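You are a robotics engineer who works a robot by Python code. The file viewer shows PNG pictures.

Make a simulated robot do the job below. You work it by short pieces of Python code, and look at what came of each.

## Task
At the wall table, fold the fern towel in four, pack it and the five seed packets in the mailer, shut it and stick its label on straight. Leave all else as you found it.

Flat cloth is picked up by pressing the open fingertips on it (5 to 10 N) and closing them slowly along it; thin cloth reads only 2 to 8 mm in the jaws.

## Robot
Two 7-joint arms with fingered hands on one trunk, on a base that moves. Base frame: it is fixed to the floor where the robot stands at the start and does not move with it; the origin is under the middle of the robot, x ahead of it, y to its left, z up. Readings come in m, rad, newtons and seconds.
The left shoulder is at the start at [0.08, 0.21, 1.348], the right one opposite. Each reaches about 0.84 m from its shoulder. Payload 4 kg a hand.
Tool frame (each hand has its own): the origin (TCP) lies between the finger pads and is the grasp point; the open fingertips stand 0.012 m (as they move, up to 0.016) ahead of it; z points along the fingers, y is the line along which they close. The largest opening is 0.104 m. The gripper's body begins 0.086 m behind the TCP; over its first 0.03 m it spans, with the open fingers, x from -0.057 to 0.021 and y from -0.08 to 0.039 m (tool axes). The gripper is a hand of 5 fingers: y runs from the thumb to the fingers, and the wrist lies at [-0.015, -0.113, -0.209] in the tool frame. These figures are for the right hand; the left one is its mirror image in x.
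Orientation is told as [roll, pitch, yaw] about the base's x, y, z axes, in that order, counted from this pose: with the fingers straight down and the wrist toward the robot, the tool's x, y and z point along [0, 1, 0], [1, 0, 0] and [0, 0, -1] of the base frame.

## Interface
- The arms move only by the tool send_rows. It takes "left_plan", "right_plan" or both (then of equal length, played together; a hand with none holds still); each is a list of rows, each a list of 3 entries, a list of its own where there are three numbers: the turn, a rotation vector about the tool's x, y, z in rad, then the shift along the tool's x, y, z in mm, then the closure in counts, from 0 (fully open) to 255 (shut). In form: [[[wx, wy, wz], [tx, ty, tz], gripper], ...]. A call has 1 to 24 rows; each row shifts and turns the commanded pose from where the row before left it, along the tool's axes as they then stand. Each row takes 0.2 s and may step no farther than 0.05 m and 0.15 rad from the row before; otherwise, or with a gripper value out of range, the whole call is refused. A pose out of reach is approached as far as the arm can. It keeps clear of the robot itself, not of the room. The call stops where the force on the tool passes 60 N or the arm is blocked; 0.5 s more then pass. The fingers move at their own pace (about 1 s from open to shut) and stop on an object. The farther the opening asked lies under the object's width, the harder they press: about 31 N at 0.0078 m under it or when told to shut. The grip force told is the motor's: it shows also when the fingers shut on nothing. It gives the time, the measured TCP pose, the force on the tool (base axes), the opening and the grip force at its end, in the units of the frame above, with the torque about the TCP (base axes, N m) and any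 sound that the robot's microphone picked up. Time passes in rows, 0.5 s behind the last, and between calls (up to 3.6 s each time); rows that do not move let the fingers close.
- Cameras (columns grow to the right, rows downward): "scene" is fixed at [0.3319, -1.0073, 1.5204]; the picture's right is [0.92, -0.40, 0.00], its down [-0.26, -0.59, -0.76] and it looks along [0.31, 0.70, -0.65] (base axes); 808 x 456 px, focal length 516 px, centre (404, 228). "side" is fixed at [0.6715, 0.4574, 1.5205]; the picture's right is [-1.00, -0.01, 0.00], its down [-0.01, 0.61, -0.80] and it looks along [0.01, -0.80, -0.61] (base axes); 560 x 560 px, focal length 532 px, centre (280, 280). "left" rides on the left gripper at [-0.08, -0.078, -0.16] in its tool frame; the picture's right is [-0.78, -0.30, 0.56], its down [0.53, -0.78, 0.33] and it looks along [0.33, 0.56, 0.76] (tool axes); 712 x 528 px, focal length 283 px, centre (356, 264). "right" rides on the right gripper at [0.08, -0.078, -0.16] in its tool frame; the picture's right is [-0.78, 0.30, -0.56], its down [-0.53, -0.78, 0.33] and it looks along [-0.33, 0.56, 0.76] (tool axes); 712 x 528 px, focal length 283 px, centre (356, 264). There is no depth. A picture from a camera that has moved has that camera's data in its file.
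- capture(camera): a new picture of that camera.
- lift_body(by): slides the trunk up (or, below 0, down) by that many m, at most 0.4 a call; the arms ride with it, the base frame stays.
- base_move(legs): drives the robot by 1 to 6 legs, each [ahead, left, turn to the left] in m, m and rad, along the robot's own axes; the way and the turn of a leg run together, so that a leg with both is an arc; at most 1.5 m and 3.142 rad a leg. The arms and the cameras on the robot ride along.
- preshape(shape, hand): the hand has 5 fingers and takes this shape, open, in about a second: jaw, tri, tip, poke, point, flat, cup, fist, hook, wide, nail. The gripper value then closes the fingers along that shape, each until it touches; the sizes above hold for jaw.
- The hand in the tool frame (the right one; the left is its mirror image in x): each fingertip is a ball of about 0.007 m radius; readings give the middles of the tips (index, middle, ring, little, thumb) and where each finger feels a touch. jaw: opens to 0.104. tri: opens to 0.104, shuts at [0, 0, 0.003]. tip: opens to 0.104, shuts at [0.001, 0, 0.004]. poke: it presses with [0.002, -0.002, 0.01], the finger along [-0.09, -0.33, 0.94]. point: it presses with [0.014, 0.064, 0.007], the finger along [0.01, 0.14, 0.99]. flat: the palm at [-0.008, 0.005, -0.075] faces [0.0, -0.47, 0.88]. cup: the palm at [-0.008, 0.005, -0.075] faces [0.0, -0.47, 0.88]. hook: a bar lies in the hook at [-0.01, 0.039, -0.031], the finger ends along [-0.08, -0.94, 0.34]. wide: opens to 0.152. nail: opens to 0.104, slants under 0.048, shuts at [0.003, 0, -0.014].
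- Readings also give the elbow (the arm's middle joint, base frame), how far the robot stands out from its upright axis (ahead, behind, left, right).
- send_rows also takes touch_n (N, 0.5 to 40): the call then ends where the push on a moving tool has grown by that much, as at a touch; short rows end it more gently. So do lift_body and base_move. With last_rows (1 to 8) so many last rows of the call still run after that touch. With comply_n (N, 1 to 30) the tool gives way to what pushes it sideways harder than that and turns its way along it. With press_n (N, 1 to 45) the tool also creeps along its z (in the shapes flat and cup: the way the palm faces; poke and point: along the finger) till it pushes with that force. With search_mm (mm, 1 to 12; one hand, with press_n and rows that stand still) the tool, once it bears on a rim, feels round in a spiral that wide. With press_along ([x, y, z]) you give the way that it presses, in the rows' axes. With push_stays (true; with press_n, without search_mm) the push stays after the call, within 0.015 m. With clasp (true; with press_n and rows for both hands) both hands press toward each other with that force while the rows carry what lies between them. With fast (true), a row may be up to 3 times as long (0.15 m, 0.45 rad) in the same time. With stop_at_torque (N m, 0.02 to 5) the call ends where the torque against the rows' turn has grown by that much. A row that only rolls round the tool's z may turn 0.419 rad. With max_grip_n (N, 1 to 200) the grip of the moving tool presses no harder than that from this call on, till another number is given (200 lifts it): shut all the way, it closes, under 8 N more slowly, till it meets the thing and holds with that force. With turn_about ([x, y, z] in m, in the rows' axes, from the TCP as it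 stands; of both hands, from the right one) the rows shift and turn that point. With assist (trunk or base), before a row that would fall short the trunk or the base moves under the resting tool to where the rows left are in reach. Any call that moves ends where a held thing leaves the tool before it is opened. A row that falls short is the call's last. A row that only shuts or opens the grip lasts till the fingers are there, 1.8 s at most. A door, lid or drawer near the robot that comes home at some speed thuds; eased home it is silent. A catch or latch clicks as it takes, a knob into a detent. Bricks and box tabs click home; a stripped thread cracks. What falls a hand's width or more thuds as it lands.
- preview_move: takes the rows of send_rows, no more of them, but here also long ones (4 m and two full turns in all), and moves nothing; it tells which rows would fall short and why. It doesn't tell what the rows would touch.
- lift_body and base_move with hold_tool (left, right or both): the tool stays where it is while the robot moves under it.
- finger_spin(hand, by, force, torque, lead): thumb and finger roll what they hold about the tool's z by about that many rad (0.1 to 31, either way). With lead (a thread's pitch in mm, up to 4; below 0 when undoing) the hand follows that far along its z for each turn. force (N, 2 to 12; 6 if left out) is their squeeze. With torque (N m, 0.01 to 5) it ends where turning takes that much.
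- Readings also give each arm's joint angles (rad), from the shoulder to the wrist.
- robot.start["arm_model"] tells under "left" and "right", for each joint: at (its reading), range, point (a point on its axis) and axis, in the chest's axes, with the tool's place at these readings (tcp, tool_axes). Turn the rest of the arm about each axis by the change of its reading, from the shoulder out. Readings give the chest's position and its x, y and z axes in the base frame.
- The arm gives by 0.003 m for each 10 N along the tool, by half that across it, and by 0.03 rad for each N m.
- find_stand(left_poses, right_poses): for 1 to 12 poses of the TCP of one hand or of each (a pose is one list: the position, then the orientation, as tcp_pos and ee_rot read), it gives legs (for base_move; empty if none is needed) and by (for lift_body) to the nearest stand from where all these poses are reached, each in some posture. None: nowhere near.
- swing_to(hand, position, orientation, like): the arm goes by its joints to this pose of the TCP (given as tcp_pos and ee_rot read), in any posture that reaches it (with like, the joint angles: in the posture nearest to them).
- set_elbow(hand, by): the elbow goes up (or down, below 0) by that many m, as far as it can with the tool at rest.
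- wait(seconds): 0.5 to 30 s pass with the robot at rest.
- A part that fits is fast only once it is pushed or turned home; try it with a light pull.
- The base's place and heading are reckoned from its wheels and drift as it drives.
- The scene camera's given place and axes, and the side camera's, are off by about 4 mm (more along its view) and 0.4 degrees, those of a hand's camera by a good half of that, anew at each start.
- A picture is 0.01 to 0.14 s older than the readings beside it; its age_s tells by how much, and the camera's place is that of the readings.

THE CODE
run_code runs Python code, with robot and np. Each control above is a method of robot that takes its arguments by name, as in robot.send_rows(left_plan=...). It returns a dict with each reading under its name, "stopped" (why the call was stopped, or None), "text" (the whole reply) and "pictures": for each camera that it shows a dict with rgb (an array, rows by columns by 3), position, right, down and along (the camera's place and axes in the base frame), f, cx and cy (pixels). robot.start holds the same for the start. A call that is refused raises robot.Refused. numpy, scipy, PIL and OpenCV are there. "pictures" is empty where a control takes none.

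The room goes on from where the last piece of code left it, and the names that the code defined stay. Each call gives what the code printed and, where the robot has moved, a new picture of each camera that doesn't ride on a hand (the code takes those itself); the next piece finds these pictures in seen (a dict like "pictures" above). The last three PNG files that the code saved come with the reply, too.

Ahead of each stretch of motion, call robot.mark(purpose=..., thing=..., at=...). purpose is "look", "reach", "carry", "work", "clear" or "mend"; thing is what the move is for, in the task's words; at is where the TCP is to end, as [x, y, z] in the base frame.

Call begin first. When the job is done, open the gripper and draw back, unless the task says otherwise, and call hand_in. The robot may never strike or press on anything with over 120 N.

Request:
begin()

```text
The code runs in /workdir/runs/start0.
t: 0.0
left_tcp_pos: [0.457, -0.0515, 1.0874]
left_ee_rot: [0.003, 0.0, 0.0]
left_contact_force: [-0.2, -0.5, 0.2]
left_torque: [-0.01, 0.0, -0.03]
left_gripper_width: 0.1037
left_grip_force: 0.0
left_shape: jaw
left_fingertips: [[-0.0067, 0.0581, 0.0034], [0.0107, 0.0581, 0.0037], [0.0277, 0.0594, 0.0], [0.0429, 0.0568, -0.0182], [-0.0004, -0.0589, 0.0021]]
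left_joint angles: [-0.639, 0.583, -0.152, 1.714, -0.367, -1.794, 0.613]
left_elbow: [0.2026, 0.1227, 1.0852]
right_tcp_pos: [0.3055, -0.358, 1.0874]
right_ee_rot: [-0.001, 0.001, -0.001]
right_contact_force: [0.8, 0.5, 0.0]
right_torque: [-0.02, -0.03, -0.01]
right_gripper_width: 0.1036
right_grip_force: 0.0
right_shape: jaw
right_fingertips: [[0.0061, 0.0581, 0.0028], [-0.011, 0.0594, 0.0049], [-0.0289, 0.059, 0.0002], [-0.0425, 0.0569, -0.0188], [-0.0006, -0.0599, 0.0024]]
right_joint angles: [0.923, 0.155, 0.058, 2.325, 0.576, -2.012, -0.606]
right_elbow: [0.0967, -0.2286, 1.0475]
trunk travel left (down, up): [-0.723, 0.117]
robot x, y, heading: [0.0037, 0.0002, -0.002]
stands out: [0.533, 0.27, 0.299, 0.422]
chest position: [0.0023, -0.0003, 1.3475]
chest axes: [[1.0, 0.0, -0.0018], [0.0, 1.0, 0.001], [0.0018, -0.001, 1.0]]
at 0 s; pictures: scene, side
```

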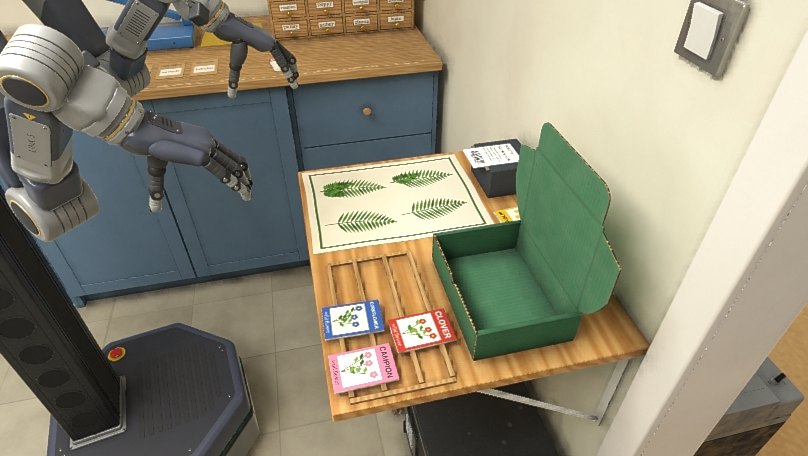

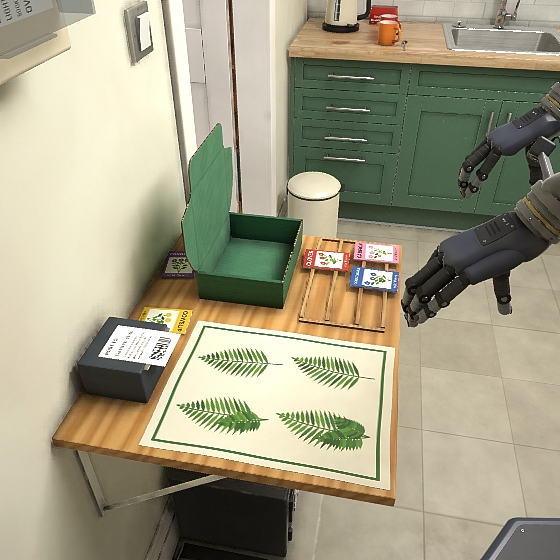

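```python
import numpy as np, cv2
from PIL import Image
print(robot.start.keys())
print(robot.start['arm_model'])
P = {}
for c in ['scene','side','left','right']:
    r = robot.capture(camera=c)
    print(c, r.keys())
    P[c]=r['pictures'][c]
    print({k:v for k,v in P[c].items() if k!='rgb'})
def save(name, p, box=None, s=1):
    im = p['rgb'] if isinstance(p,dict) else p
    if box is not None:
        im = im[box[1]:box[3], box[0]:box[2]]
    im = cv2.resize(im, None, fx=s, fy=s, interpolation=cv2.INTER_CUBIC)
    Image.fromarray(im).save(name)
save('a.png',P['scene'],(280,110,680,440),3.5)
save('b.png',P['side'],(40,110,440,520),3)
save('c.png',np.hstack([P['left']['rgb'],P['right']['rgb']]))
```

```text
dict_keys(['stopped', 'text', 't', 'left_tcp_pos', 'left_ee_rot', 'left_contact_force', 'left_torque', 'left_gripper_width', 'left_grip_force', 'left_shape', 'left_fingertips', 'left_joint angles', 'left_elbow', 'right_tcp_pos', 'right_ee_rot', 'right_contact_force', 'right_torque', 'right_gripper_width', 'right_grip_force', 'right_shape', 'right_fingertips', 'right_joint angles', 'right_elbow', 'trunk travel left (down, up)', 'robot x, y, heading', 'stands out', 'chest position', 'chest axes', 'pictures', 'arm_model'])
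{'left': {'at': [-0.63879, 0.58242, -0.15202, 1.71444, -0.36722, -1.79437, 0.61226], 'range': [[-1.8675, 1.8675], [-1.15192, 2.16421], [-2.56563, 2.56563], [0.03491, 2.56563], [-2.86234, 2.86234], [-2.00713, 2.00713], [-3.00197, 3.00197]], 'point': [[0.0775, 0.2114, 0.07], [0.0776, 0.2113, 0.0], [0.1175, 0.1818, -0.075], [0.1991, 0.125, -0.2611], [0.2369, 0.0795, -0.1829], [0.3394, -0.0347, -0.0484], [0.3817, -0.0347, -0.1042]], 'axis': [[-0.0018, 0.001, 1.0], [-0.5962, -0.8028, -0.0002], [-0.4431, 0.3288, 0.834], [-0.6907, -0.7183, -0.0838], [-0.5022, 0.5598, -0.6591], [-0.4578, -0.8187, -0.3466], [-0.604, 0.0003, 0.797]], 'slides': [False, False, False, False, False, False, False], 'tcp': [0.4534, -0.0498, -0.2573], 'tool_axes': [[-0.0004, 1.0, -0.0007], [1.0, 0.0004, 0.0028], [0.0028, -0.0007, -1.0]]}, 'right': {'at': [0.92363, 0.15499, 0.05794, 2.32425, 0.57683, -2.01167, -0.60615], 'range': [[-1.8675, 1.8675], [-1.15192, 2.16421], [-2.56563, 2.56563], [0.03491, 2.56563], [-2.86234, 2.86234], [-2.00713, 2.00713], [-3.00197, 3.00197]], 'point': [[0.0775, -0.2086, 0.0704], [0.0776, -0.2087, 0.0004], [0.0862, -0.2198, -0.0885], [0.0951, -0.2295, -0.299], [0.1184, -0.2658, -0.2109], [0.1867, -0.3707, -0.0499], [0.229, -0.3708, -0.1057]], 'axis': [[0.0018, -0.001, -1.0], [-0.7978, -0.603, -0.0008], [0.0948, -0.1241, -0.9877], [-0.8309, -0.5563, -0.0099], [0.335, -0.5144, 0.7894], [-0.4543, -0.8222, -0.343], [0.6036, -0.001, -0.7973]], 'slides': [False, False, False, False, False, False, False], 'tcp': [0.3007, -0.356, -0.2589], 'tool_axes': [[0.0001, 1.0, -0.0011], [1.0, -0.0001, 0.0023], [0.0023, -0.0011, -1.0]]}}
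scene dict_keys(['stopped', 'text', 'taken', 'pictures'])
{'position': array([ 0.3319, -1.0073,  1.5204]), 'right': array([ 0.9157, -0.4019,  0.    ]), 'down': array([-0.2594, -0.5908, -0.764 ]), 'along': array([ 0.3071,  0.6995, -0.6453]), 'f': 515.8, 'cx': 404.0, 'cy': 228.0, 'age_s': 0.082}
side dict_keys(['stopped', 'text', 'taken', 'pictures'])
{'position': array([0.6715, 0.4574, 1.5205]), 'right': array([-0.9999, -0.0131,  0.    ]), 'down': array([-0.008 ,  0.6061, -0.7954]), 'along': array([ 0.0104, -0.7953, -0.6061]), 'f': 532.0, 'cx': 280.0, 'cy': 280.0, 'age_s': 0.084}
left dict_keys(['stopped', 'text', 'taken', 'pictures'])
{'position': array([ 0.3789, -0.1325,  1.2499]), 'right': array([-0.2961, -0.775 , -0.5583]), 'down': array([-0.7773,  0.5351, -0.3308]), 'along': array([ 0.5551,  0.336 , -0.7609]), 'f': 282.8, 'cx': 356.0, 'cy': 264.0, 'age_s': 0.021}
right dict_keys(['stopped', 'text', 'taken', 'pictures'])
{'position': array([ 0.227 , -0.2772,  1.2459]), 'right': array([ 0.2961, -0.7771,  0.5554]), 'down': array([-0.7776, -0.5337, -0.3324]), 'along': array([ 0.5547, -0.3334, -0.7623]), 'f': 282.8, 'cx': 356.0, 'cy': 264.0, 'age_s': 0.025}
at 0 s; pictures: a.png, b.png, c.png
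```

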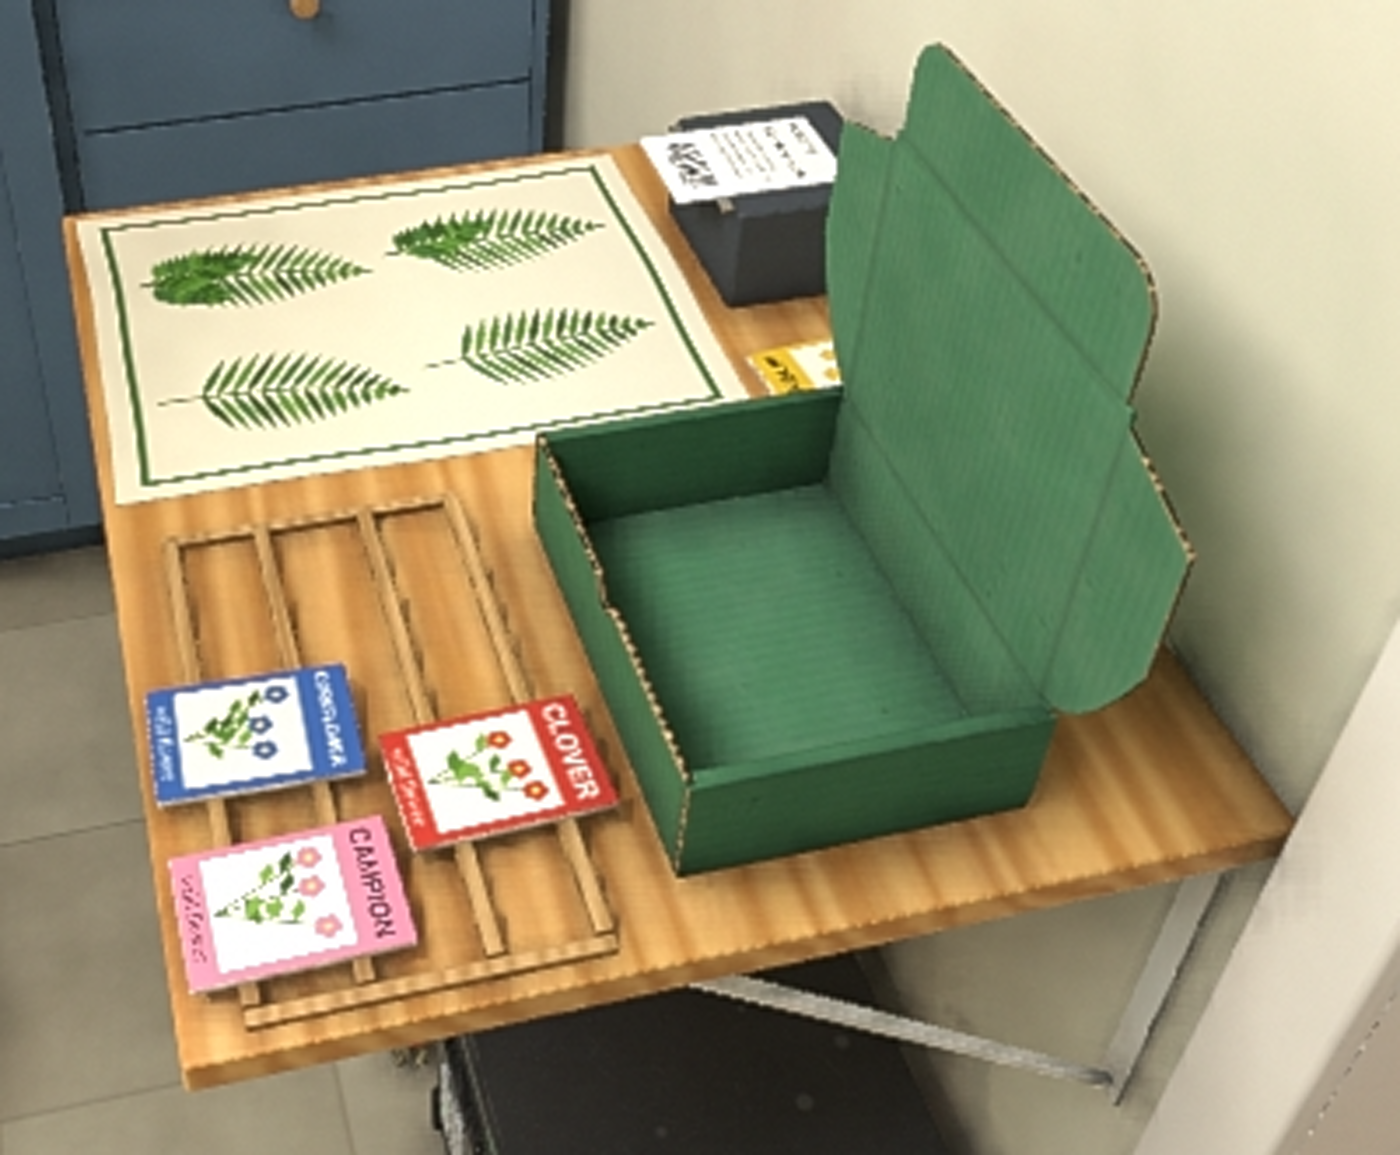

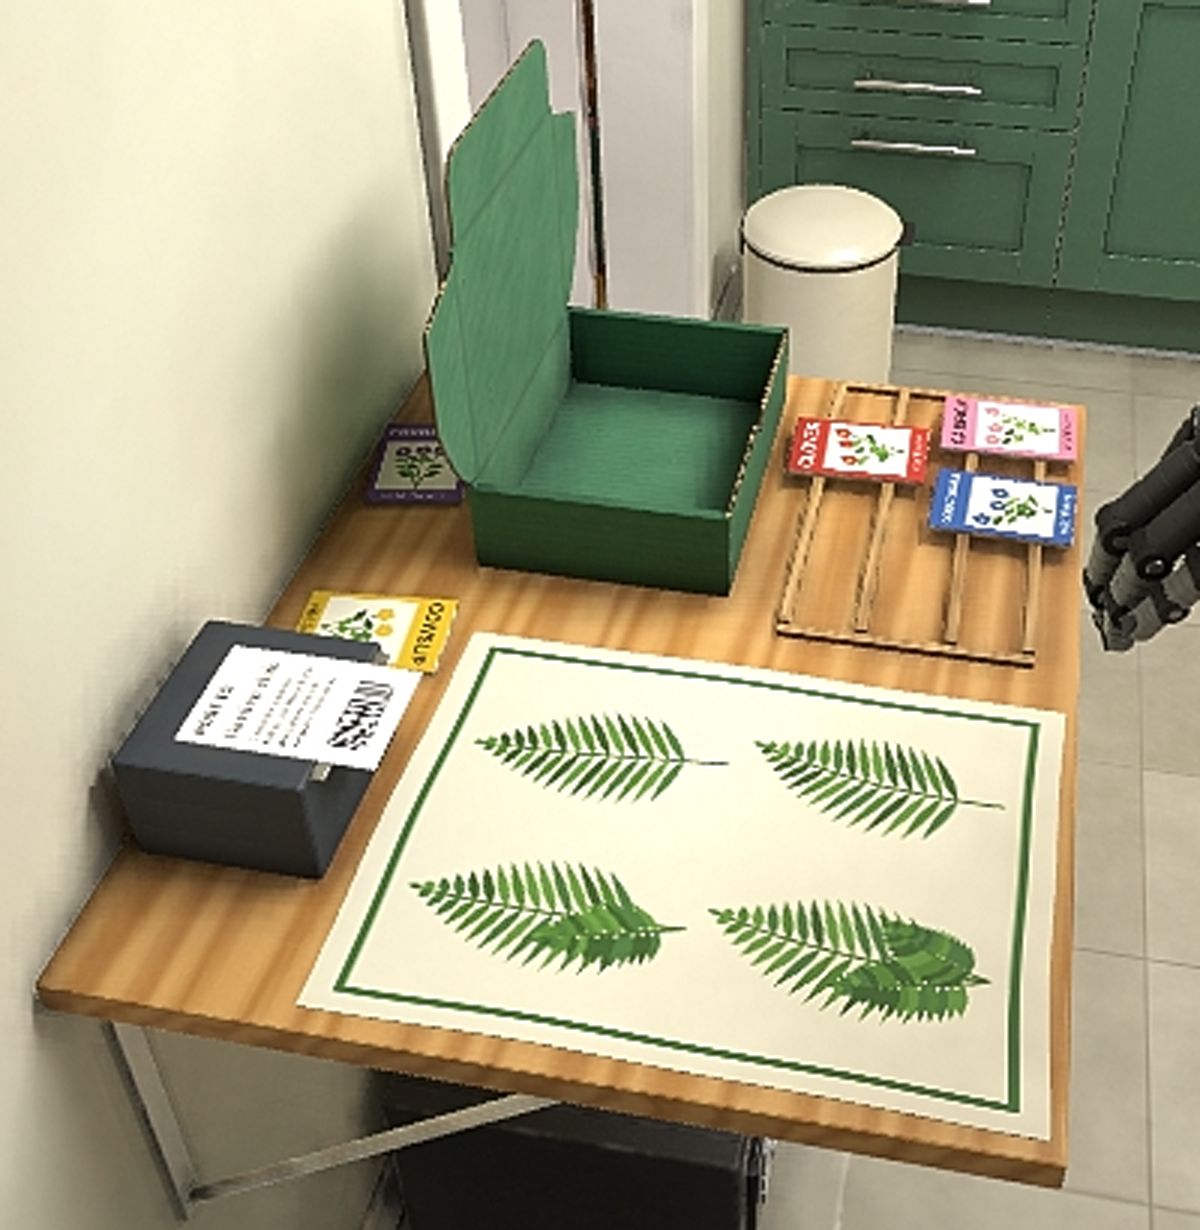

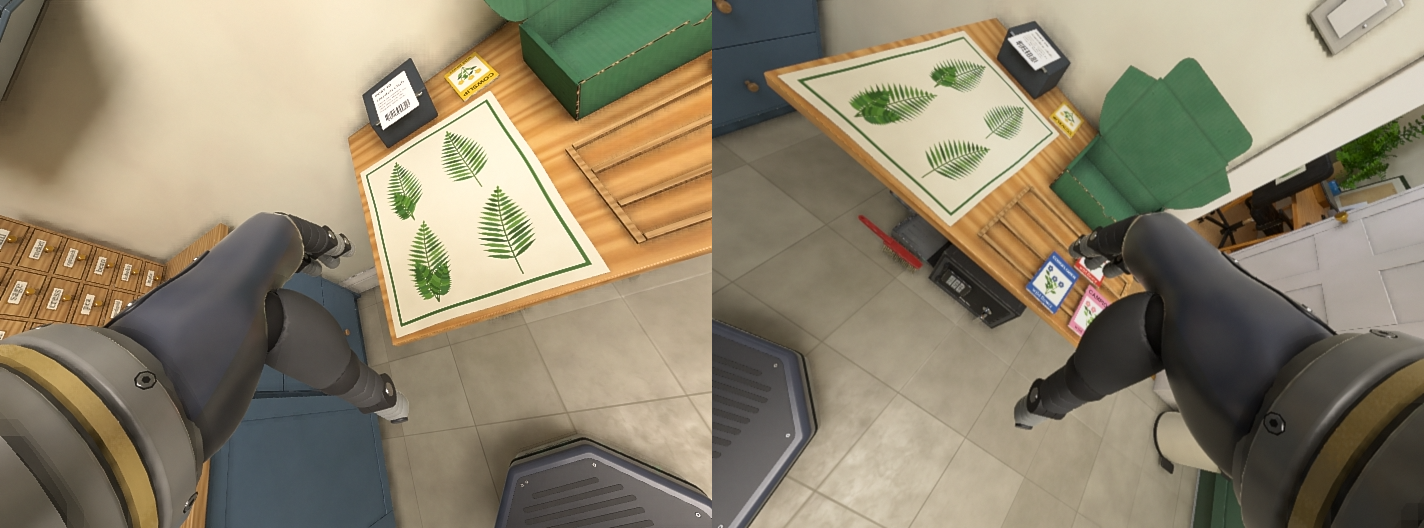

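```python
from scipy.spatial.transform import Rotation as Rot
np.set_printoptions(precision=4, suppress=True, linewidth=150)
P0=dict(P)
def ray(p,uv):
    d = p['along']+ (uv[0]-p['cx'])/p['f']*p['right'] + (uv[1]-p['cy'])/p['f']*p['down']
    return np.array(p['position']), d/np.linalg.norm(d)
def tri(*obs):
    A=np.zeros((3,3));b=np.zeros(3)
    rs=[ray(p,uv) for p,uv in obs]
    for o,d in rs:
        M=np.eye(3)-np.outer(d,d);A+=M;b+=M@o
    X=np.linalg.solve(A,b)
    return X, [round(float(np.linalg.norm(np.cross(X-o,d)))*1000,1) for o,d in rs]
def onz(p,uv,z):
    o,d=ray(p,uv); return o+d*(z-o[2])/d[2]
def proj(p,X):
    v=np.array(X)-p['position']; z=v@p['along']
    return np.array([p['cx']+p['f']*(v@p['right'])/z, p['cy']+p['f']*(v@p['down'])/z])
def zoom(name,p,box,s=6,step=10,pts=None,lines=None):
    im=p['rgb'][box[1]:box[3],box[0]:box[2]]
    im=cv2.resize(im,None,fx=s,fy=s,interpolation=cv2.INTER_CUBIC).copy()
    # continuous coords: pixel i spans [i,i+1]
    if step:
        for u in range((box[0]//step+1)*step,box[2],step):
            x=int((u-box[0])*s); cv2.line(im,(x,0),(x,8),(255,0,0),1); cv2.putText(im,str(u),(x-10,20),0,0.35,(255,0,0),1)
        for v in range((box[1]//step+1)*step,box[3],step):
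            y=int((v-box[1])*s); cv2.line(im,(0,y),(8,y),(255,0,0),1); cv2.putText(im,str(v),(10,y+4),0,0.35,(255,0,0),1)
    def T(X):
        q=proj(p,X); return (int(round((q[0]-box[0])*s)),int(round((q[1]-box[1])*s)))
    if pts is not None:
        for X in pts: cv2.circle(im,T(X),3,(255,0,255),1)
    if lines is not None:
        for L in lines:
            for a,b in zip(L[:-1],L[1:]): cv2.line(im,T(a),T(b),(255,0,255),1,cv2.LINE_AA)
    if name: Image.fromarray(im).save(name)
    return im
sc=lambda x,y:(P0['scene'],(280+x/3.5,110+y/3.5))
sd=lambda x,y:(P0['side'],(40+x/3,110+y/3))
lf=lambda x,y:(P0['left'],(x,y))
rt=lambda x,y:(P0['right'],(x-712,y))
F={
'table NL':[sc(63,216),sd(1063,1166),lf(392,344),rt(765,72)],
'table NR':[sc(187,1075),sd(1086,405)],
'towel NL':[sc(76,222),sd(1049,1139),lf(398,338),rt(777,73)],
'towel NR':[sc(117,504),sd(1065,714),lf(610,271),rt(949,224)],
'towel FL':[sc(609,154),sd(297,1004),lf(360,173),rt(964,30)],
'towel FR':[sd(473,631),lf(490,90),rt(1060,135)],
'box front top L':[sc(541,436),sd(728,514),lf(579,84)],
'box front bot L':[sc(535,522),sd(727,596),lf(577,121)],
'box front top R':[sc(688,775),sd(787,328)],
'box back top L':[sc(843,388),sd(470,484)],
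'box back top R':[sc(1052,712),sd(569,306)],
'lid top L':[sc(896,138),sd(452,250)],
'lid top R':[sc(1131,405),sd(553,113)],
'label near L':[sc(641,137),sd(376,770)],
'label near R':[sc(678,204),sd(423,673)],
'label far L':[sc(808,116),sd(175,741)],
'blue a':[sc(146,690),sd(1075,545)],
'blue b':[sc(345,663),sd(929,528)],
'blue c':[sc(366,771),sd(937,470)],
'blue d':[sc(159,804),sd(1077,486)],
'red a':[sc(381,733),sd(923,482)],
'red b':[sc(573,694),sd(786,471)],
'red c':[sc(620,803),sd(798,417)],
'red d':[sc(416,848),sd(929,428)],
'pink a':[sc(168,858),sd(1075,461)],
'pink b':[sc(381,815),sd(941,446)],
'pink c':[sc(417,942),sd(946,396)],
'pink d':[sc(193,992),sd(1076,408)],
}
for k,v in F.items(): print(k,*tri(*v))
```

```text
table NL [0.5155 0.0466 0.8212] [0.5, 0.7, 1.3, 1.1]
table NR [ 0.3966 -0.6009  0.8214] [0.8, 0.8]
towel NL [0.5207 0.0341 0.8238] [1.5, 0.3, 1.3, 2.7]
towel NR [ 0.4684 -0.2492  0.8232] [2.2, 2.4, 1.2, 2.9]
towel FL [ 0.8951 -0.0357  0.8228] [1.2, 1.3, 1.8, 0.9]
towel FR [ 0.8432 -0.3229  0.8211] [2.8, 2.8, 3.0]
box front top L [ 0.6775 -0.3611  0.889 ] [1.5, 3.6, 3.7]
box front bot L [ 0.6775 -0.3593  0.8227] [0.8, 2.2, 2.4]
box front top R [ 0.6339 -0.5953  0.8931] [0.3, 0.3]
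box back top L [ 0.8479 -0.3948  0.8903] [1.3, 1.3]
box back top R [ 0.8033 -0.629   0.8914] [0.5, 0.5]
lid top L [ 0.8435 -0.4053  1.0578] [2.4, 2.4]
lid top R [ 0.8056 -0.6144  1.0586] [1.8, 1.8]
label near L [ 0.863  -0.131   0.8973] [1.2, 1.2]
label near R [ 0.8491 -0.2068  0.8958] [0.2, 0.2]
label far L [ 0.9768 -0.1521  0.8967] [1.9, 1.9]
blue a [ 0.4397 -0.4036  0.8366] [0.9, 0.9]
blue b [ 0.5376 -0.4247  0.8341] [0.8, 0.8]
blue c [ 0.5236 -0.493   0.8343] [1.2, 1.2]
blue d [ 0.4259 -0.473   0.8358] [0.1, 0.1]
red a [ 0.5369 -0.4758  0.8363] [0.2, 0.2]
red b [ 0.6351 -0.49    0.8347] [0.5, 0.5]
red c [ 0.6244 -0.5591  0.8357] [0.6, 0.6]
red d [ 0.5261 -0.5446  0.8366] [0.1, 0.1]
pink a [ 0.4215 -0.504   0.8358] [0.7, 0.7]
pink b [ 0.5189 -0.5211  0.8364] [0.4, 0.4]
pink c [ 0.5079 -0.5899  0.8358] [0.8, 0.8]
pink d [ 0.41   -0.5741  0.8362] [0.0, 0.0]
at 0 s; pictures: none, as the robot has not moved
```

```python
TH=np.radians(-10.4); U=np.array([np.cos(TH),np.sin(TH),0]); V=np.array([-np.sin(TH),np.cos(TH),0]); Z=np.array([0,0,1.])
O=np.array([0.5155,0.0466,0.0]); ZT=0.822
def T2B(u,v,z): return O+u*U+v*V+z*Z
def B2T(X): d=np.array(X)-O; return np.array([d@U,d@V,d[2]])
def ortho(p,z,ur=(-0.05,0.6),vr=(-0.7,0.05),res=0.0006,grid=0.05):
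    # picture: up = +u , left = +v
    us=np.arange(ur[1],ur[0],-res); vs=np.arange(vr[1],vr[0],-res)
    UU,VV=np.meshgrid(us,vs,indexing='ij')
    X=O+UU[...,None]*U+VV[...,None]*V+z*Z-p['position']
    zz=X@p['along']
    mx=(p['cx']+p['f']*(X@p['right'])/zz-0.5).astype(np.float32); my=(p['cy']+p['f']*(X@p['down'])/zz-0.5).astype(np.float32)
    mx[zz<=0]=-1
    im=cv2.remap(p['rgb'],mx,my,cv2.INTER_CUBIC).copy()
    if grid:
        for u in np.arange(np.ceil(ur[0]/grid)*grid,ur[1],grid):
            y=int(round((ur[1]-u)/res)); cv2.putText(im,'%.3f'%u,(2,y-2),0,0.4,(255,0,0),1)
            for v in np.arange(np.ceil(vr[0]/grid)*grid,vr[1],grid):
                x=int(round((vr[1]-v)/res)); cv2.drawMarker(im,(x,y),(255,0,255),cv2.MARKER_CROSS,7,1)
        for v in np.arange(np.ceil(vr[0]/grid)*grid,vr[1],grid):
            x=int(round((vr[1]-v)/res)); cv2.putText(im,'%.3f'%v,(x-20,12),0,0.4,(255,0,0),1)
    return im
def sv(name,*ims): Image.fromarray(np.hstack(ims)).save(name)
for k,v in F.items(): print(k,B2T(tri(*v)[0]))
sv('a.png',ortho(P0['side'],ZT+0.001))
sv('b.png',ortho(P0['scene'],ZT+0.001))
sv('c.png',ortho(P0['left'],ZT+0.001))
```

```text
table NL [0.     0.     0.8212]
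table NR [-0.0001 -0.6583  0.8214]
towel NL [ 0.0074 -0.0114  0.8238]
towel NR [ 0.0071 -0.2995  0.8232]
towel FL [ 0.3882 -0.0125  0.8228]
towel FR [ 0.3891 -0.3042  0.8211]
box front top L [ 0.2329 -0.3718  0.889 ]
box front bot L [ 0.2326 -0.37    0.8227]
box front top R [ 0.2323 -0.61    0.8931]
box back top L [ 0.4066 -0.3741  0.8903]
box back top R [ 0.405  -0.6126  0.8914]
lid top L [ 0.4041 -0.3853  1.0578]
lid top R [ 0.4046 -0.5978  1.0586]
label near L [ 0.3738 -0.112   0.8973]
label near R [ 0.3739 -0.189   0.8958]
label far L [ 0.4896 -0.1122  0.8967]
blue a [ 0.0067 -0.4565  0.8366]
blue b [ 0.1069 -0.4596  0.8341]
blue c [ 0.1054 -0.5293  0.8343]
blue d [ 0.0057 -0.5272  0.8358]
red a [ 0.1154 -0.5099  0.8363]
red b [ 0.2144 -0.5062  0.8347]
red c [ 0.2165 -0.5761  0.8357]
red d [ 0.1172 -0.5796  0.8366]
pink a [ 0.0069 -0.5585  0.8358]
pink b [ 0.1058 -0.5577  0.8364]
pink c [ 0.1074 -0.6274  0.8358]
pink d [ 0.0083 -0.6295  0.8362]
at 0 s; pictures: a.png, b.png, c.png
```

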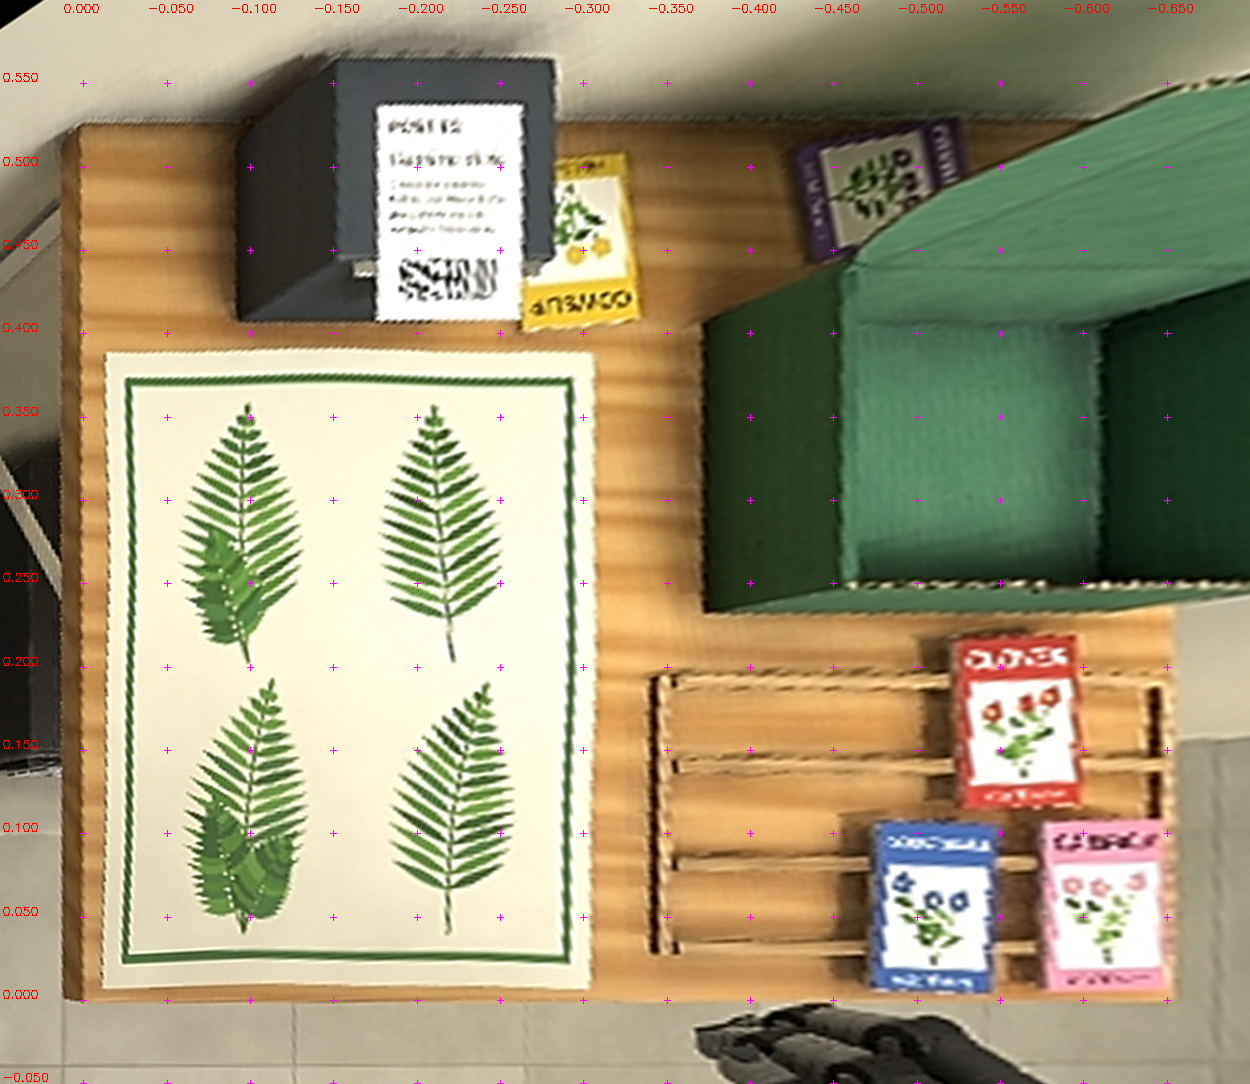

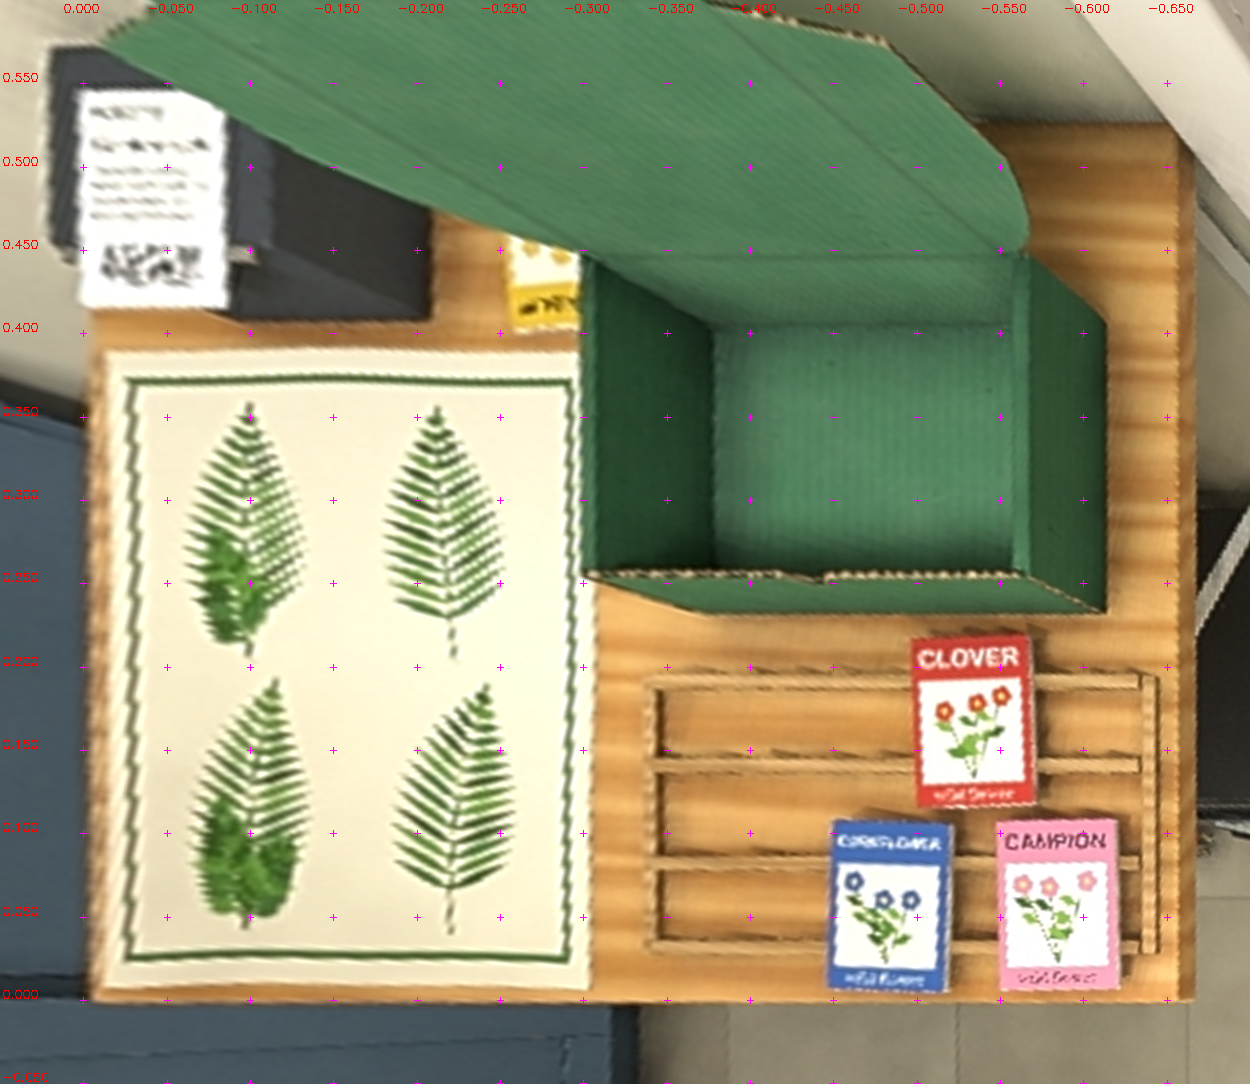

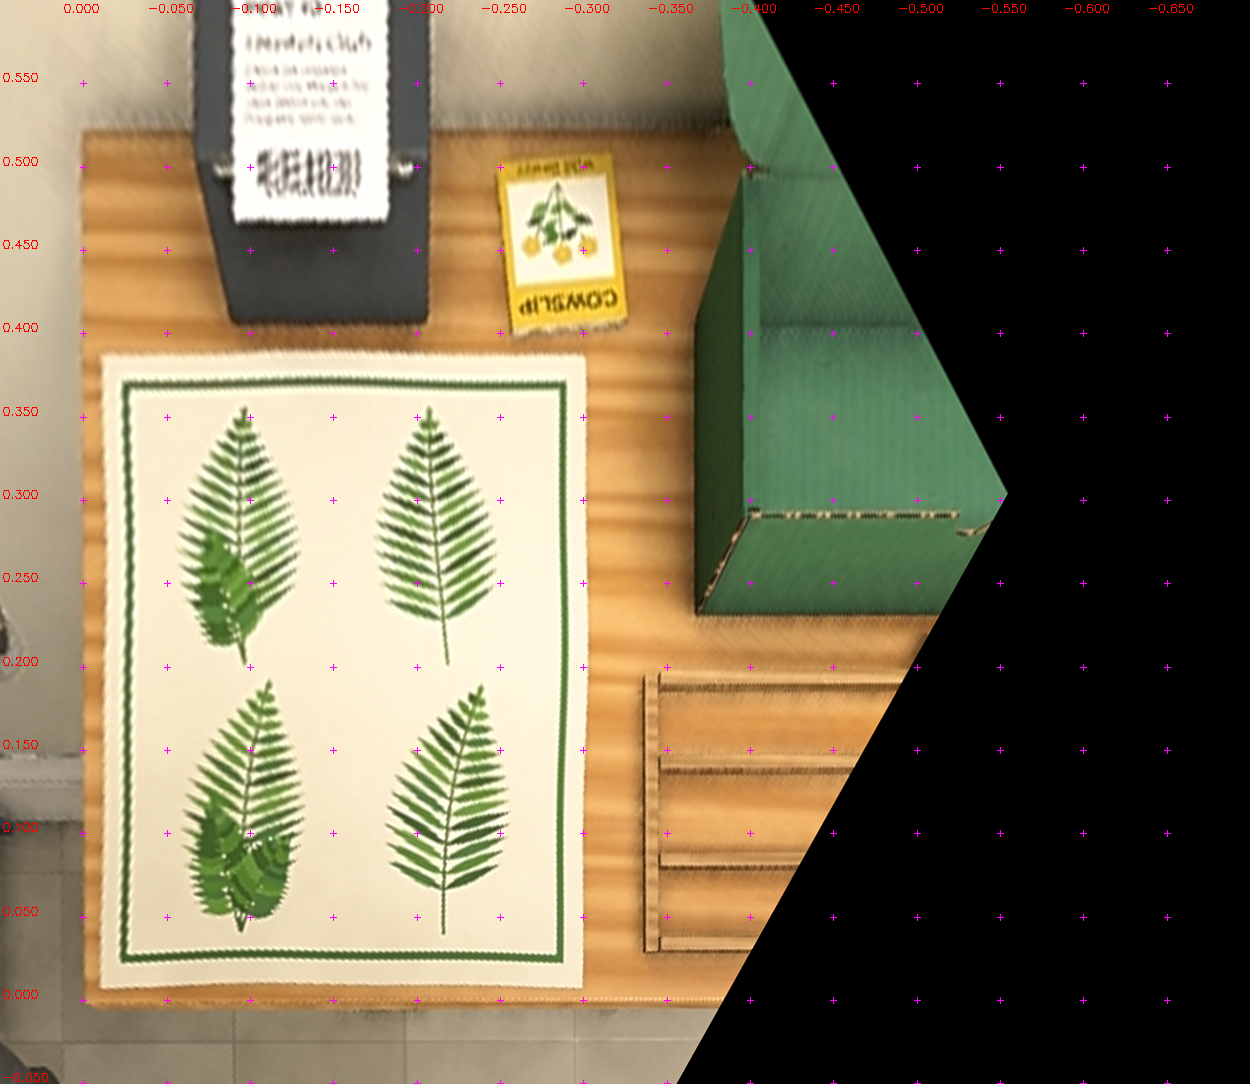

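```python
F2={
'Ldust top tip':[sc(843,121),sd(427,335)],
'Rdust top tip':[sc(1192,553),sd(575,112)],
'tuck L tip':[sc(935,43),sd(447,165)],
'tuck R tip':[sc(1150,275),sd(535,38)],
'printer front bot R':[sc(728,305),lf(438,116)],
'printer front bot L':[sd(322,878),lf(387,148)],
}
for k,v in F2.items():
    X,e=tri(*v); print(k,B2T(X),e)
def ortho_plane(p,origin,ex,ey,w,h,res=0.0005):
    xs=np.arange(0,w,res); ys=np.arange(0,h,res)
    YY,XX=np.meshgrid(ys,xs,indexing='ij')
    X=origin+XX[...,None]*ex+YY[...,None]*ey-p['position']
    zz=X@p['along']
    mx=(p['cx']+p['f']*(X@p['right'])/zz-0.5).astype(np.float32); my=(p['cy']+p['f']*(X@p['down'])/zz-0.5).astype(np.float32)
    im=cv2.remap(p['rgb'],mx,my,cv2.INTER_CUBIC).copy()
    for a in np.arange(0,w,0.05):
        for b in np.arange(0,h,0.05): cv2.drawMarker(im,(int(a/res),int(b/res)),(255,0,255),cv2.MARKER_CROSS,7,1)
    return im
o=T2B(0.405,-0.30,1.15)
sv('a.png',ortho_plane(P0['scene'],o,-V,-Z,0.4,0.35),ortho_plane(P0['right'],o,-V,-Z,0.4,0.35))
zoom('b.png',P0['side'],(150,110,330,320),6)
zoom('c.png',P0['left'],(340,30,520,170),7)
```

```text
Ldust top tip [ 0.4038 -0.3279  1.0329] [1.1, 1.1]
Rdust top tip [ 0.4049 -0.6566  1.0335] [0.5, 0.5]
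tuck L tip [ 0.4072 -0.3941  1.1114] [0.8, 0.8]
tuck R tip [ 0.4074 -0.5852  1.1153] [1.6, 1.6]
printer front bot R [ 0.4083 -0.205   0.8222] [0.9, 0.9]
printer front bot L [ 0.4041 -0.0887  0.8282] [0.9, 0.9]
at 0 s; pictures: a.png, b.png, c.png
```

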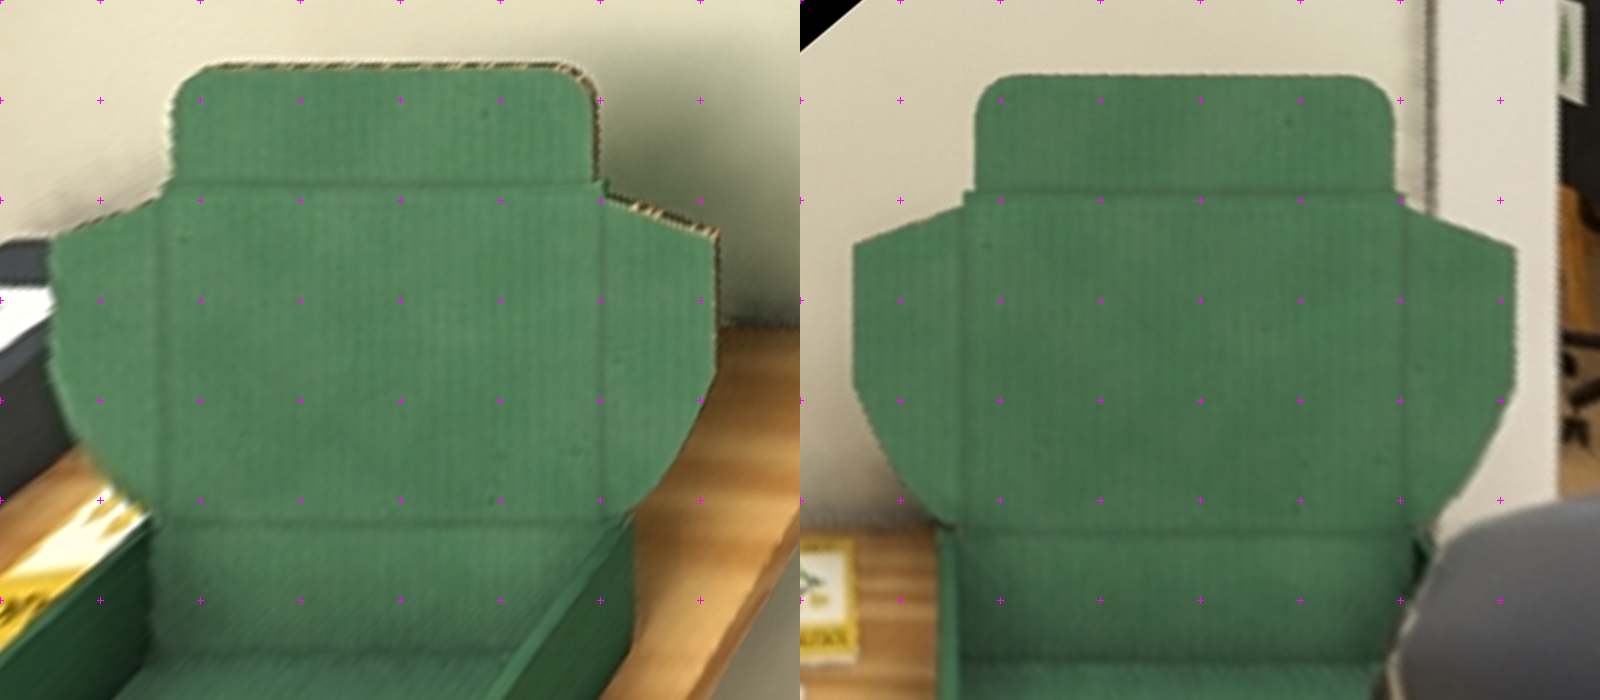

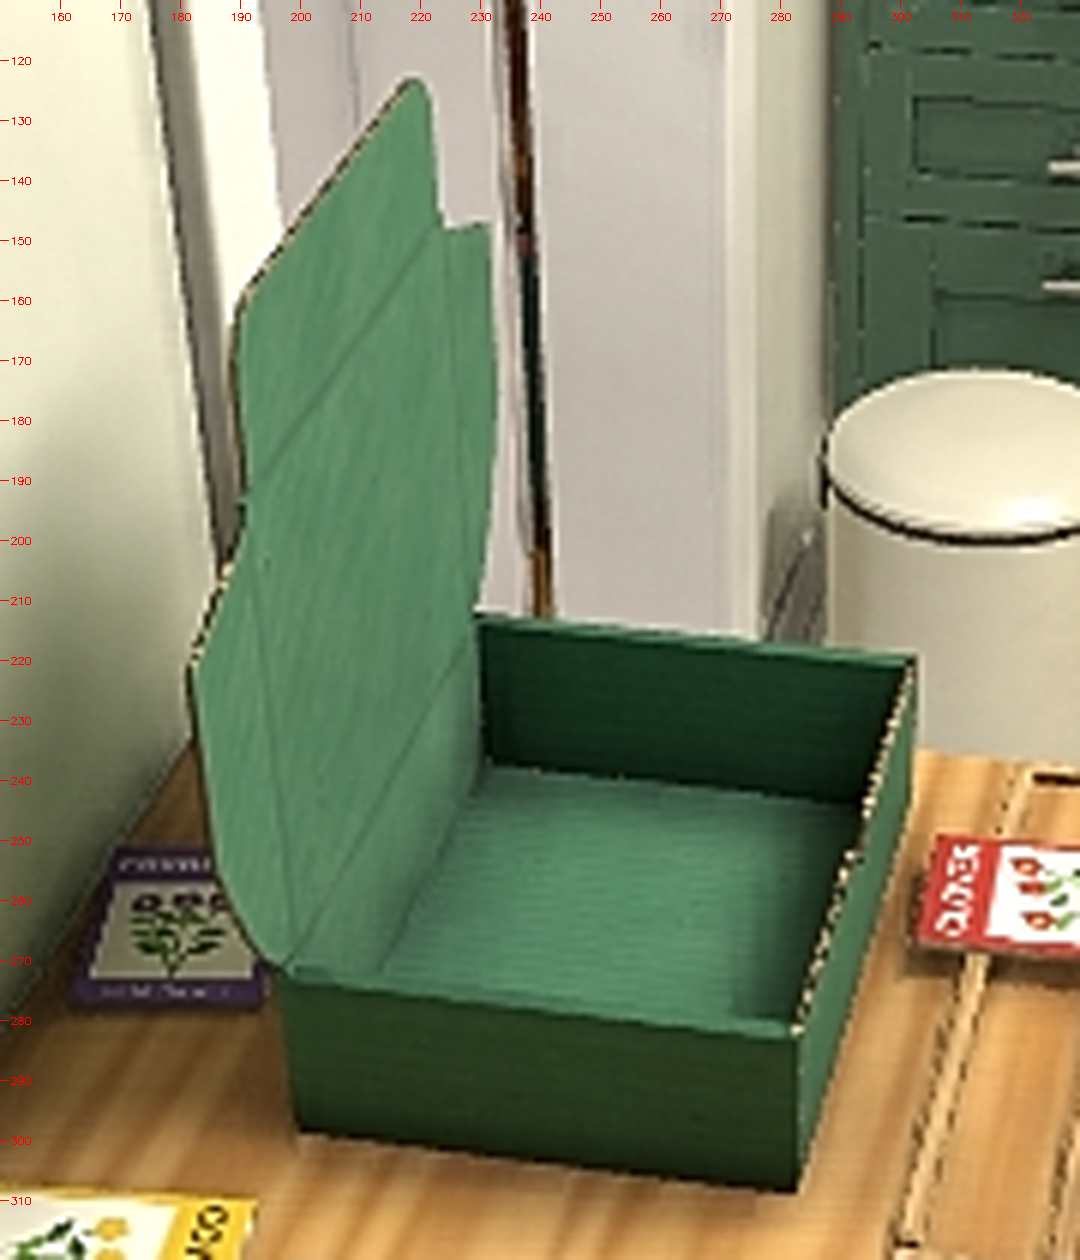

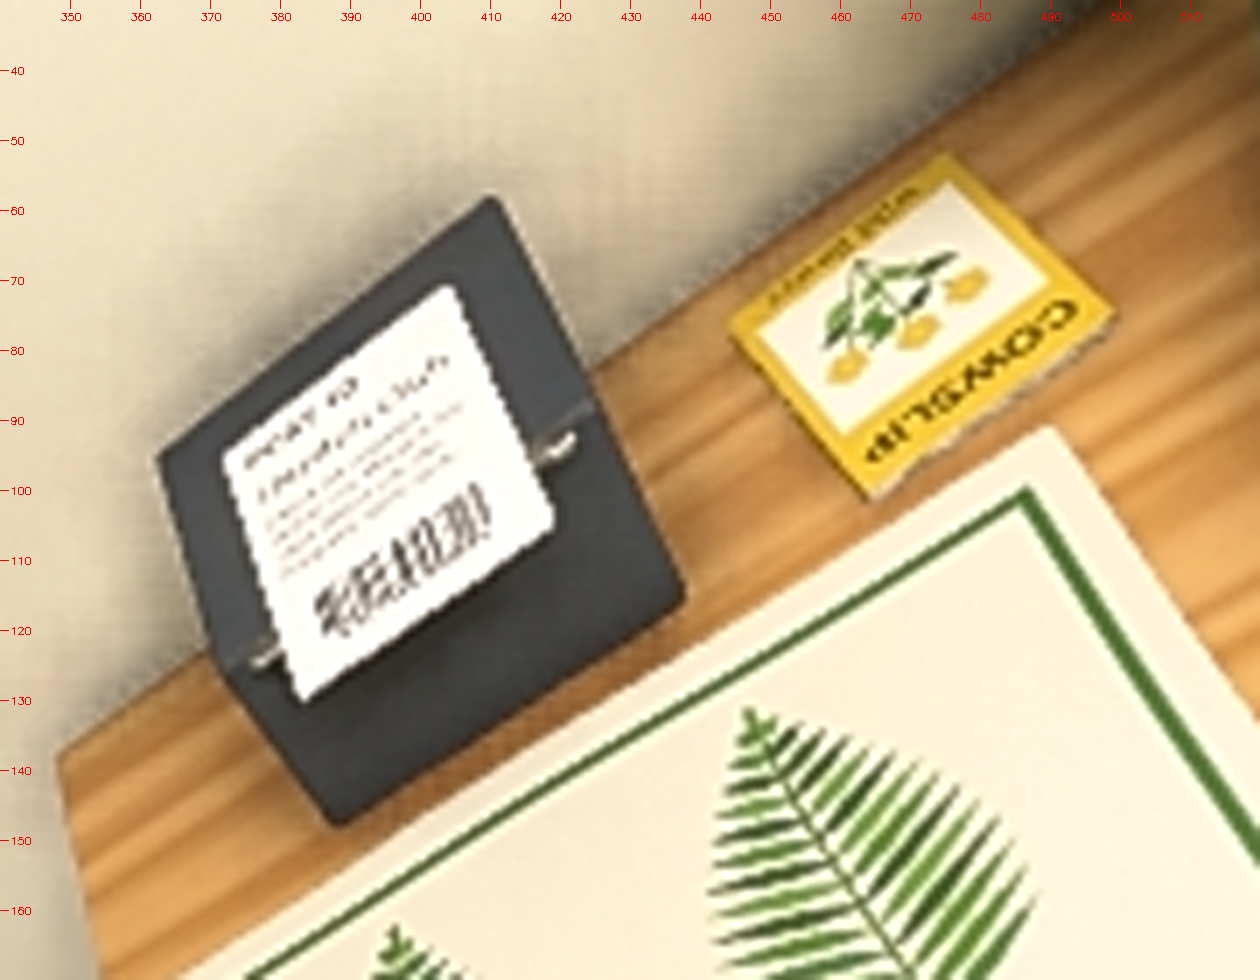

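```python
S=P0['scene']
for nm,obs in {'base c1':[(P0['left'],(578,437)),rt(801,354)],'base c1b':[(S,(232,343)),rt(801,354)],'base c2':[(S,(246,394)),rt(816,428)],'base c3':[(S,(178,323)),(P0['left'],(512,463))],
   'base c4':[(S,(232,343)),(P0['left'],(578,437))]}.items():
    print(nm,*tri(*obs))
for uv in [(72,303),(305,262)]: print('cab floor',onz(S,uv,0),B2T(onz(S,uv,0)))
for z in (0.9,0.92): print('counter',[B2T(onz(S,uv,z)) for uv in [(441,64),(150,92)]])
print('safe',[B2T(onz(P0['right'],(x-712,y),0)) for x,y in [(932,277),(993,328),(1025,312)]])
print('brush',[B2T(onz(P0['right'],(x-712,y),0.02)) for x,y in [(860,217),(918,267)]])
AM=robot.start['arm_model']
def fk(side,q,full=False):
    m=AM[side]; R=np.eye(3); t=np.zeros(3); pts=[]; axs=[]
    for i in range(7):
        a=np.array(m['axis'][i]);a=a/np.linalg.norm(a); p=np.array(m['point'][i])
        pts.append(R@p+t); axs.append(R@a)
        Ri=Rot.from_rotvec(a*(q[i]-m['at'][i])).as_matrix()
        t=t+R@(p-Ri@p); R=R@Ri
    pos=R@np.array(m['tcp'])+t; Rt=R@np.array(m['tool_axes']).T
    return (pos,Rt,np.array(pts),np.array(axs)) if full else (pos,Rt)
for s in ('left','right'):
    print(s,fk(s,np.zeros(7),True))
    pos,Rt,pts,axs=fk(s,AM[s]['at'],True)
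    print('pts in tool',(pts-pos)@Rt, axs@Rt)
zoom('a.png',S,(0,0,330,260),4,20)
zoom('b.png',P0['side'],(390,70,560,340),5,20)
```

```text
base c1 [ 0.2509 -0.0859  0.0846] [1.2, 1.2]
base c1b [ 0.2525 -0.1573  0.5303] [11.4, 11.4]
base c2 [ 0.2036 -0.2552  0.4736] [61.6, 61.6]
base c3 [0.2108 0.0393 0.4463] [72.1, 72.1]
base c4 [ 0.2762 -0.1008  0.464 ] [16.9, 16.9]
cab floor [-0.3114  0.7461  0.    ] [-0.9395  0.5387  0.    ]
cab floor [0.5816 0.605  0.    ] [-0.0358  0.5611  0.    ]
counter [array([0.4611, 0.3589, 0.9   ]), array([-0.3598,  0.3591,  0.9   ])]
counter [array([0.4466, 0.3129, 0.92  ]), array([-0.3479,  0.3131,  0.92  ])]
safe [array([ 0.213, -0.271,  0.   ]), array([ 0.2049, -0.6107,  0.    ]), array([ 0.3633, -0.6915, -0.    ])]
brush [array([0.2137, 0.0752, 0.02  ]), array([ 0.2022, -0.2062,  0.02  ])]
left (array([ 0.0437,  0.1955, -0.8354]), array([[-0.0001,  0.7997, -0.6004],
       [ 1.    , -0.0006, -0.0009],
       [-0.001 , -0.6004, -0.7997]]), array([[ 0.0775,  0.2114,  0.07  ],
       [ 0.0776,  0.2113,  0.    ],
       [ 0.0778,  0.2113, -0.0899],
       [ 0.0581,  0.211 , -0.3   ],
       [ 0.0783,  0.2109, -0.396 ],
       [ 0.0786,  0.2108, -0.6   ],
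       [ 0.0788,  0.2107, -0.67  ]]), array([[-0.0018,  0.001 ,  1.    ],
       [ 0.    , -1.    ,  0.0011],
       [-0.0018,  0.001 ,  1.    ],
       [ 0.    , -1.    ,  0.001 ],
       [-0.0018,  0.001 ,  1.    ],
       [-0.    , -1.    ,  0.001 ],
       [-0.0017,  0.001 ,  1.    ]]))
pts in tool [[ 0.2611 -0.3749 -0.3285]
 [ 0.2611 -0.375  -0.2585]
 [ 0.2316 -0.3353 -0.1834]
 [ 0.1749 -0.2542  0.003 ]
 [ 0.1293 -0.2162 -0.0751]
 [ 0.015  -0.1134 -0.2092]
 [ 0.015  -0.0713 -0.1533]] [[ 0.0003  0.001  -1.    ]
 [-0.8026 -0.5965 -0.0009]
 [ 0.3284 -0.4406 -0.8355]
 [-0.7179 -0.6912  0.0824]
 [ 0.5605 -0.5038  0.6573]
 [-0.8183 -0.4591  0.3459]
 [-0.     -0.6018 -0.7987]]
right (array([ 0.0439, -0.1945, -0.835 ]), array([[-0.0001,  0.7997, -0.6004],
       [ 1.    , -0.0005, -0.0009],
       [-0.001 , -0.6004, -0.7997]]), array([[ 0.0775, -0.2086,  0.0704],
       [ 0.0776, -0.2087,  0.0004],
       [ 0.0778, -0.2087, -0.0896],
       [ 0.0582, -0.209 , -0.2996],
       [ 0.0784, -0.2091, -0.3956],
       [ 0.0787, -0.2092, -0.5995],
       [ 0.0789, -0.2093, -0.6695]]), array([[ 0.0018, -0.001 , -1.    ],
       [ 0.0001, -1.    ,  0.001 ],
       [ 0.0017, -0.001 , -1.    ],
       [ 0.    , -1.    ,  0.001 ],
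       [ 0.0017, -0.001 , -1.    ],
       [ 0.0001, -1.    ,  0.001 ],
       [ 0.0018, -0.0011, -1.    ]]))
pts in tool [[ 0.147  -0.2225 -0.33  ]
 [ 0.147  -0.2225 -0.26  ]
 [ 0.136  -0.2141 -0.171 ]
 [ 0.1265 -0.2057  0.0395]
 [ 0.0901 -0.1822 -0.0485]
 [-0.0149 -0.1135 -0.2092]
 [-0.015  -0.0713 -0.1533]] [[ 0.0001 -0.0005  1.    ]
 [-0.6031 -0.7977 -0.0004]
 [-0.123   0.0925  0.9881]
 [-0.5564 -0.8309  0.0086]
 [-0.5152  0.3369 -0.7881]
 [-0.8218 -0.455   0.3429]
 [-0.0001  0.6018  0.7987]]
at 0 s; pictures: a.png, b.png
```

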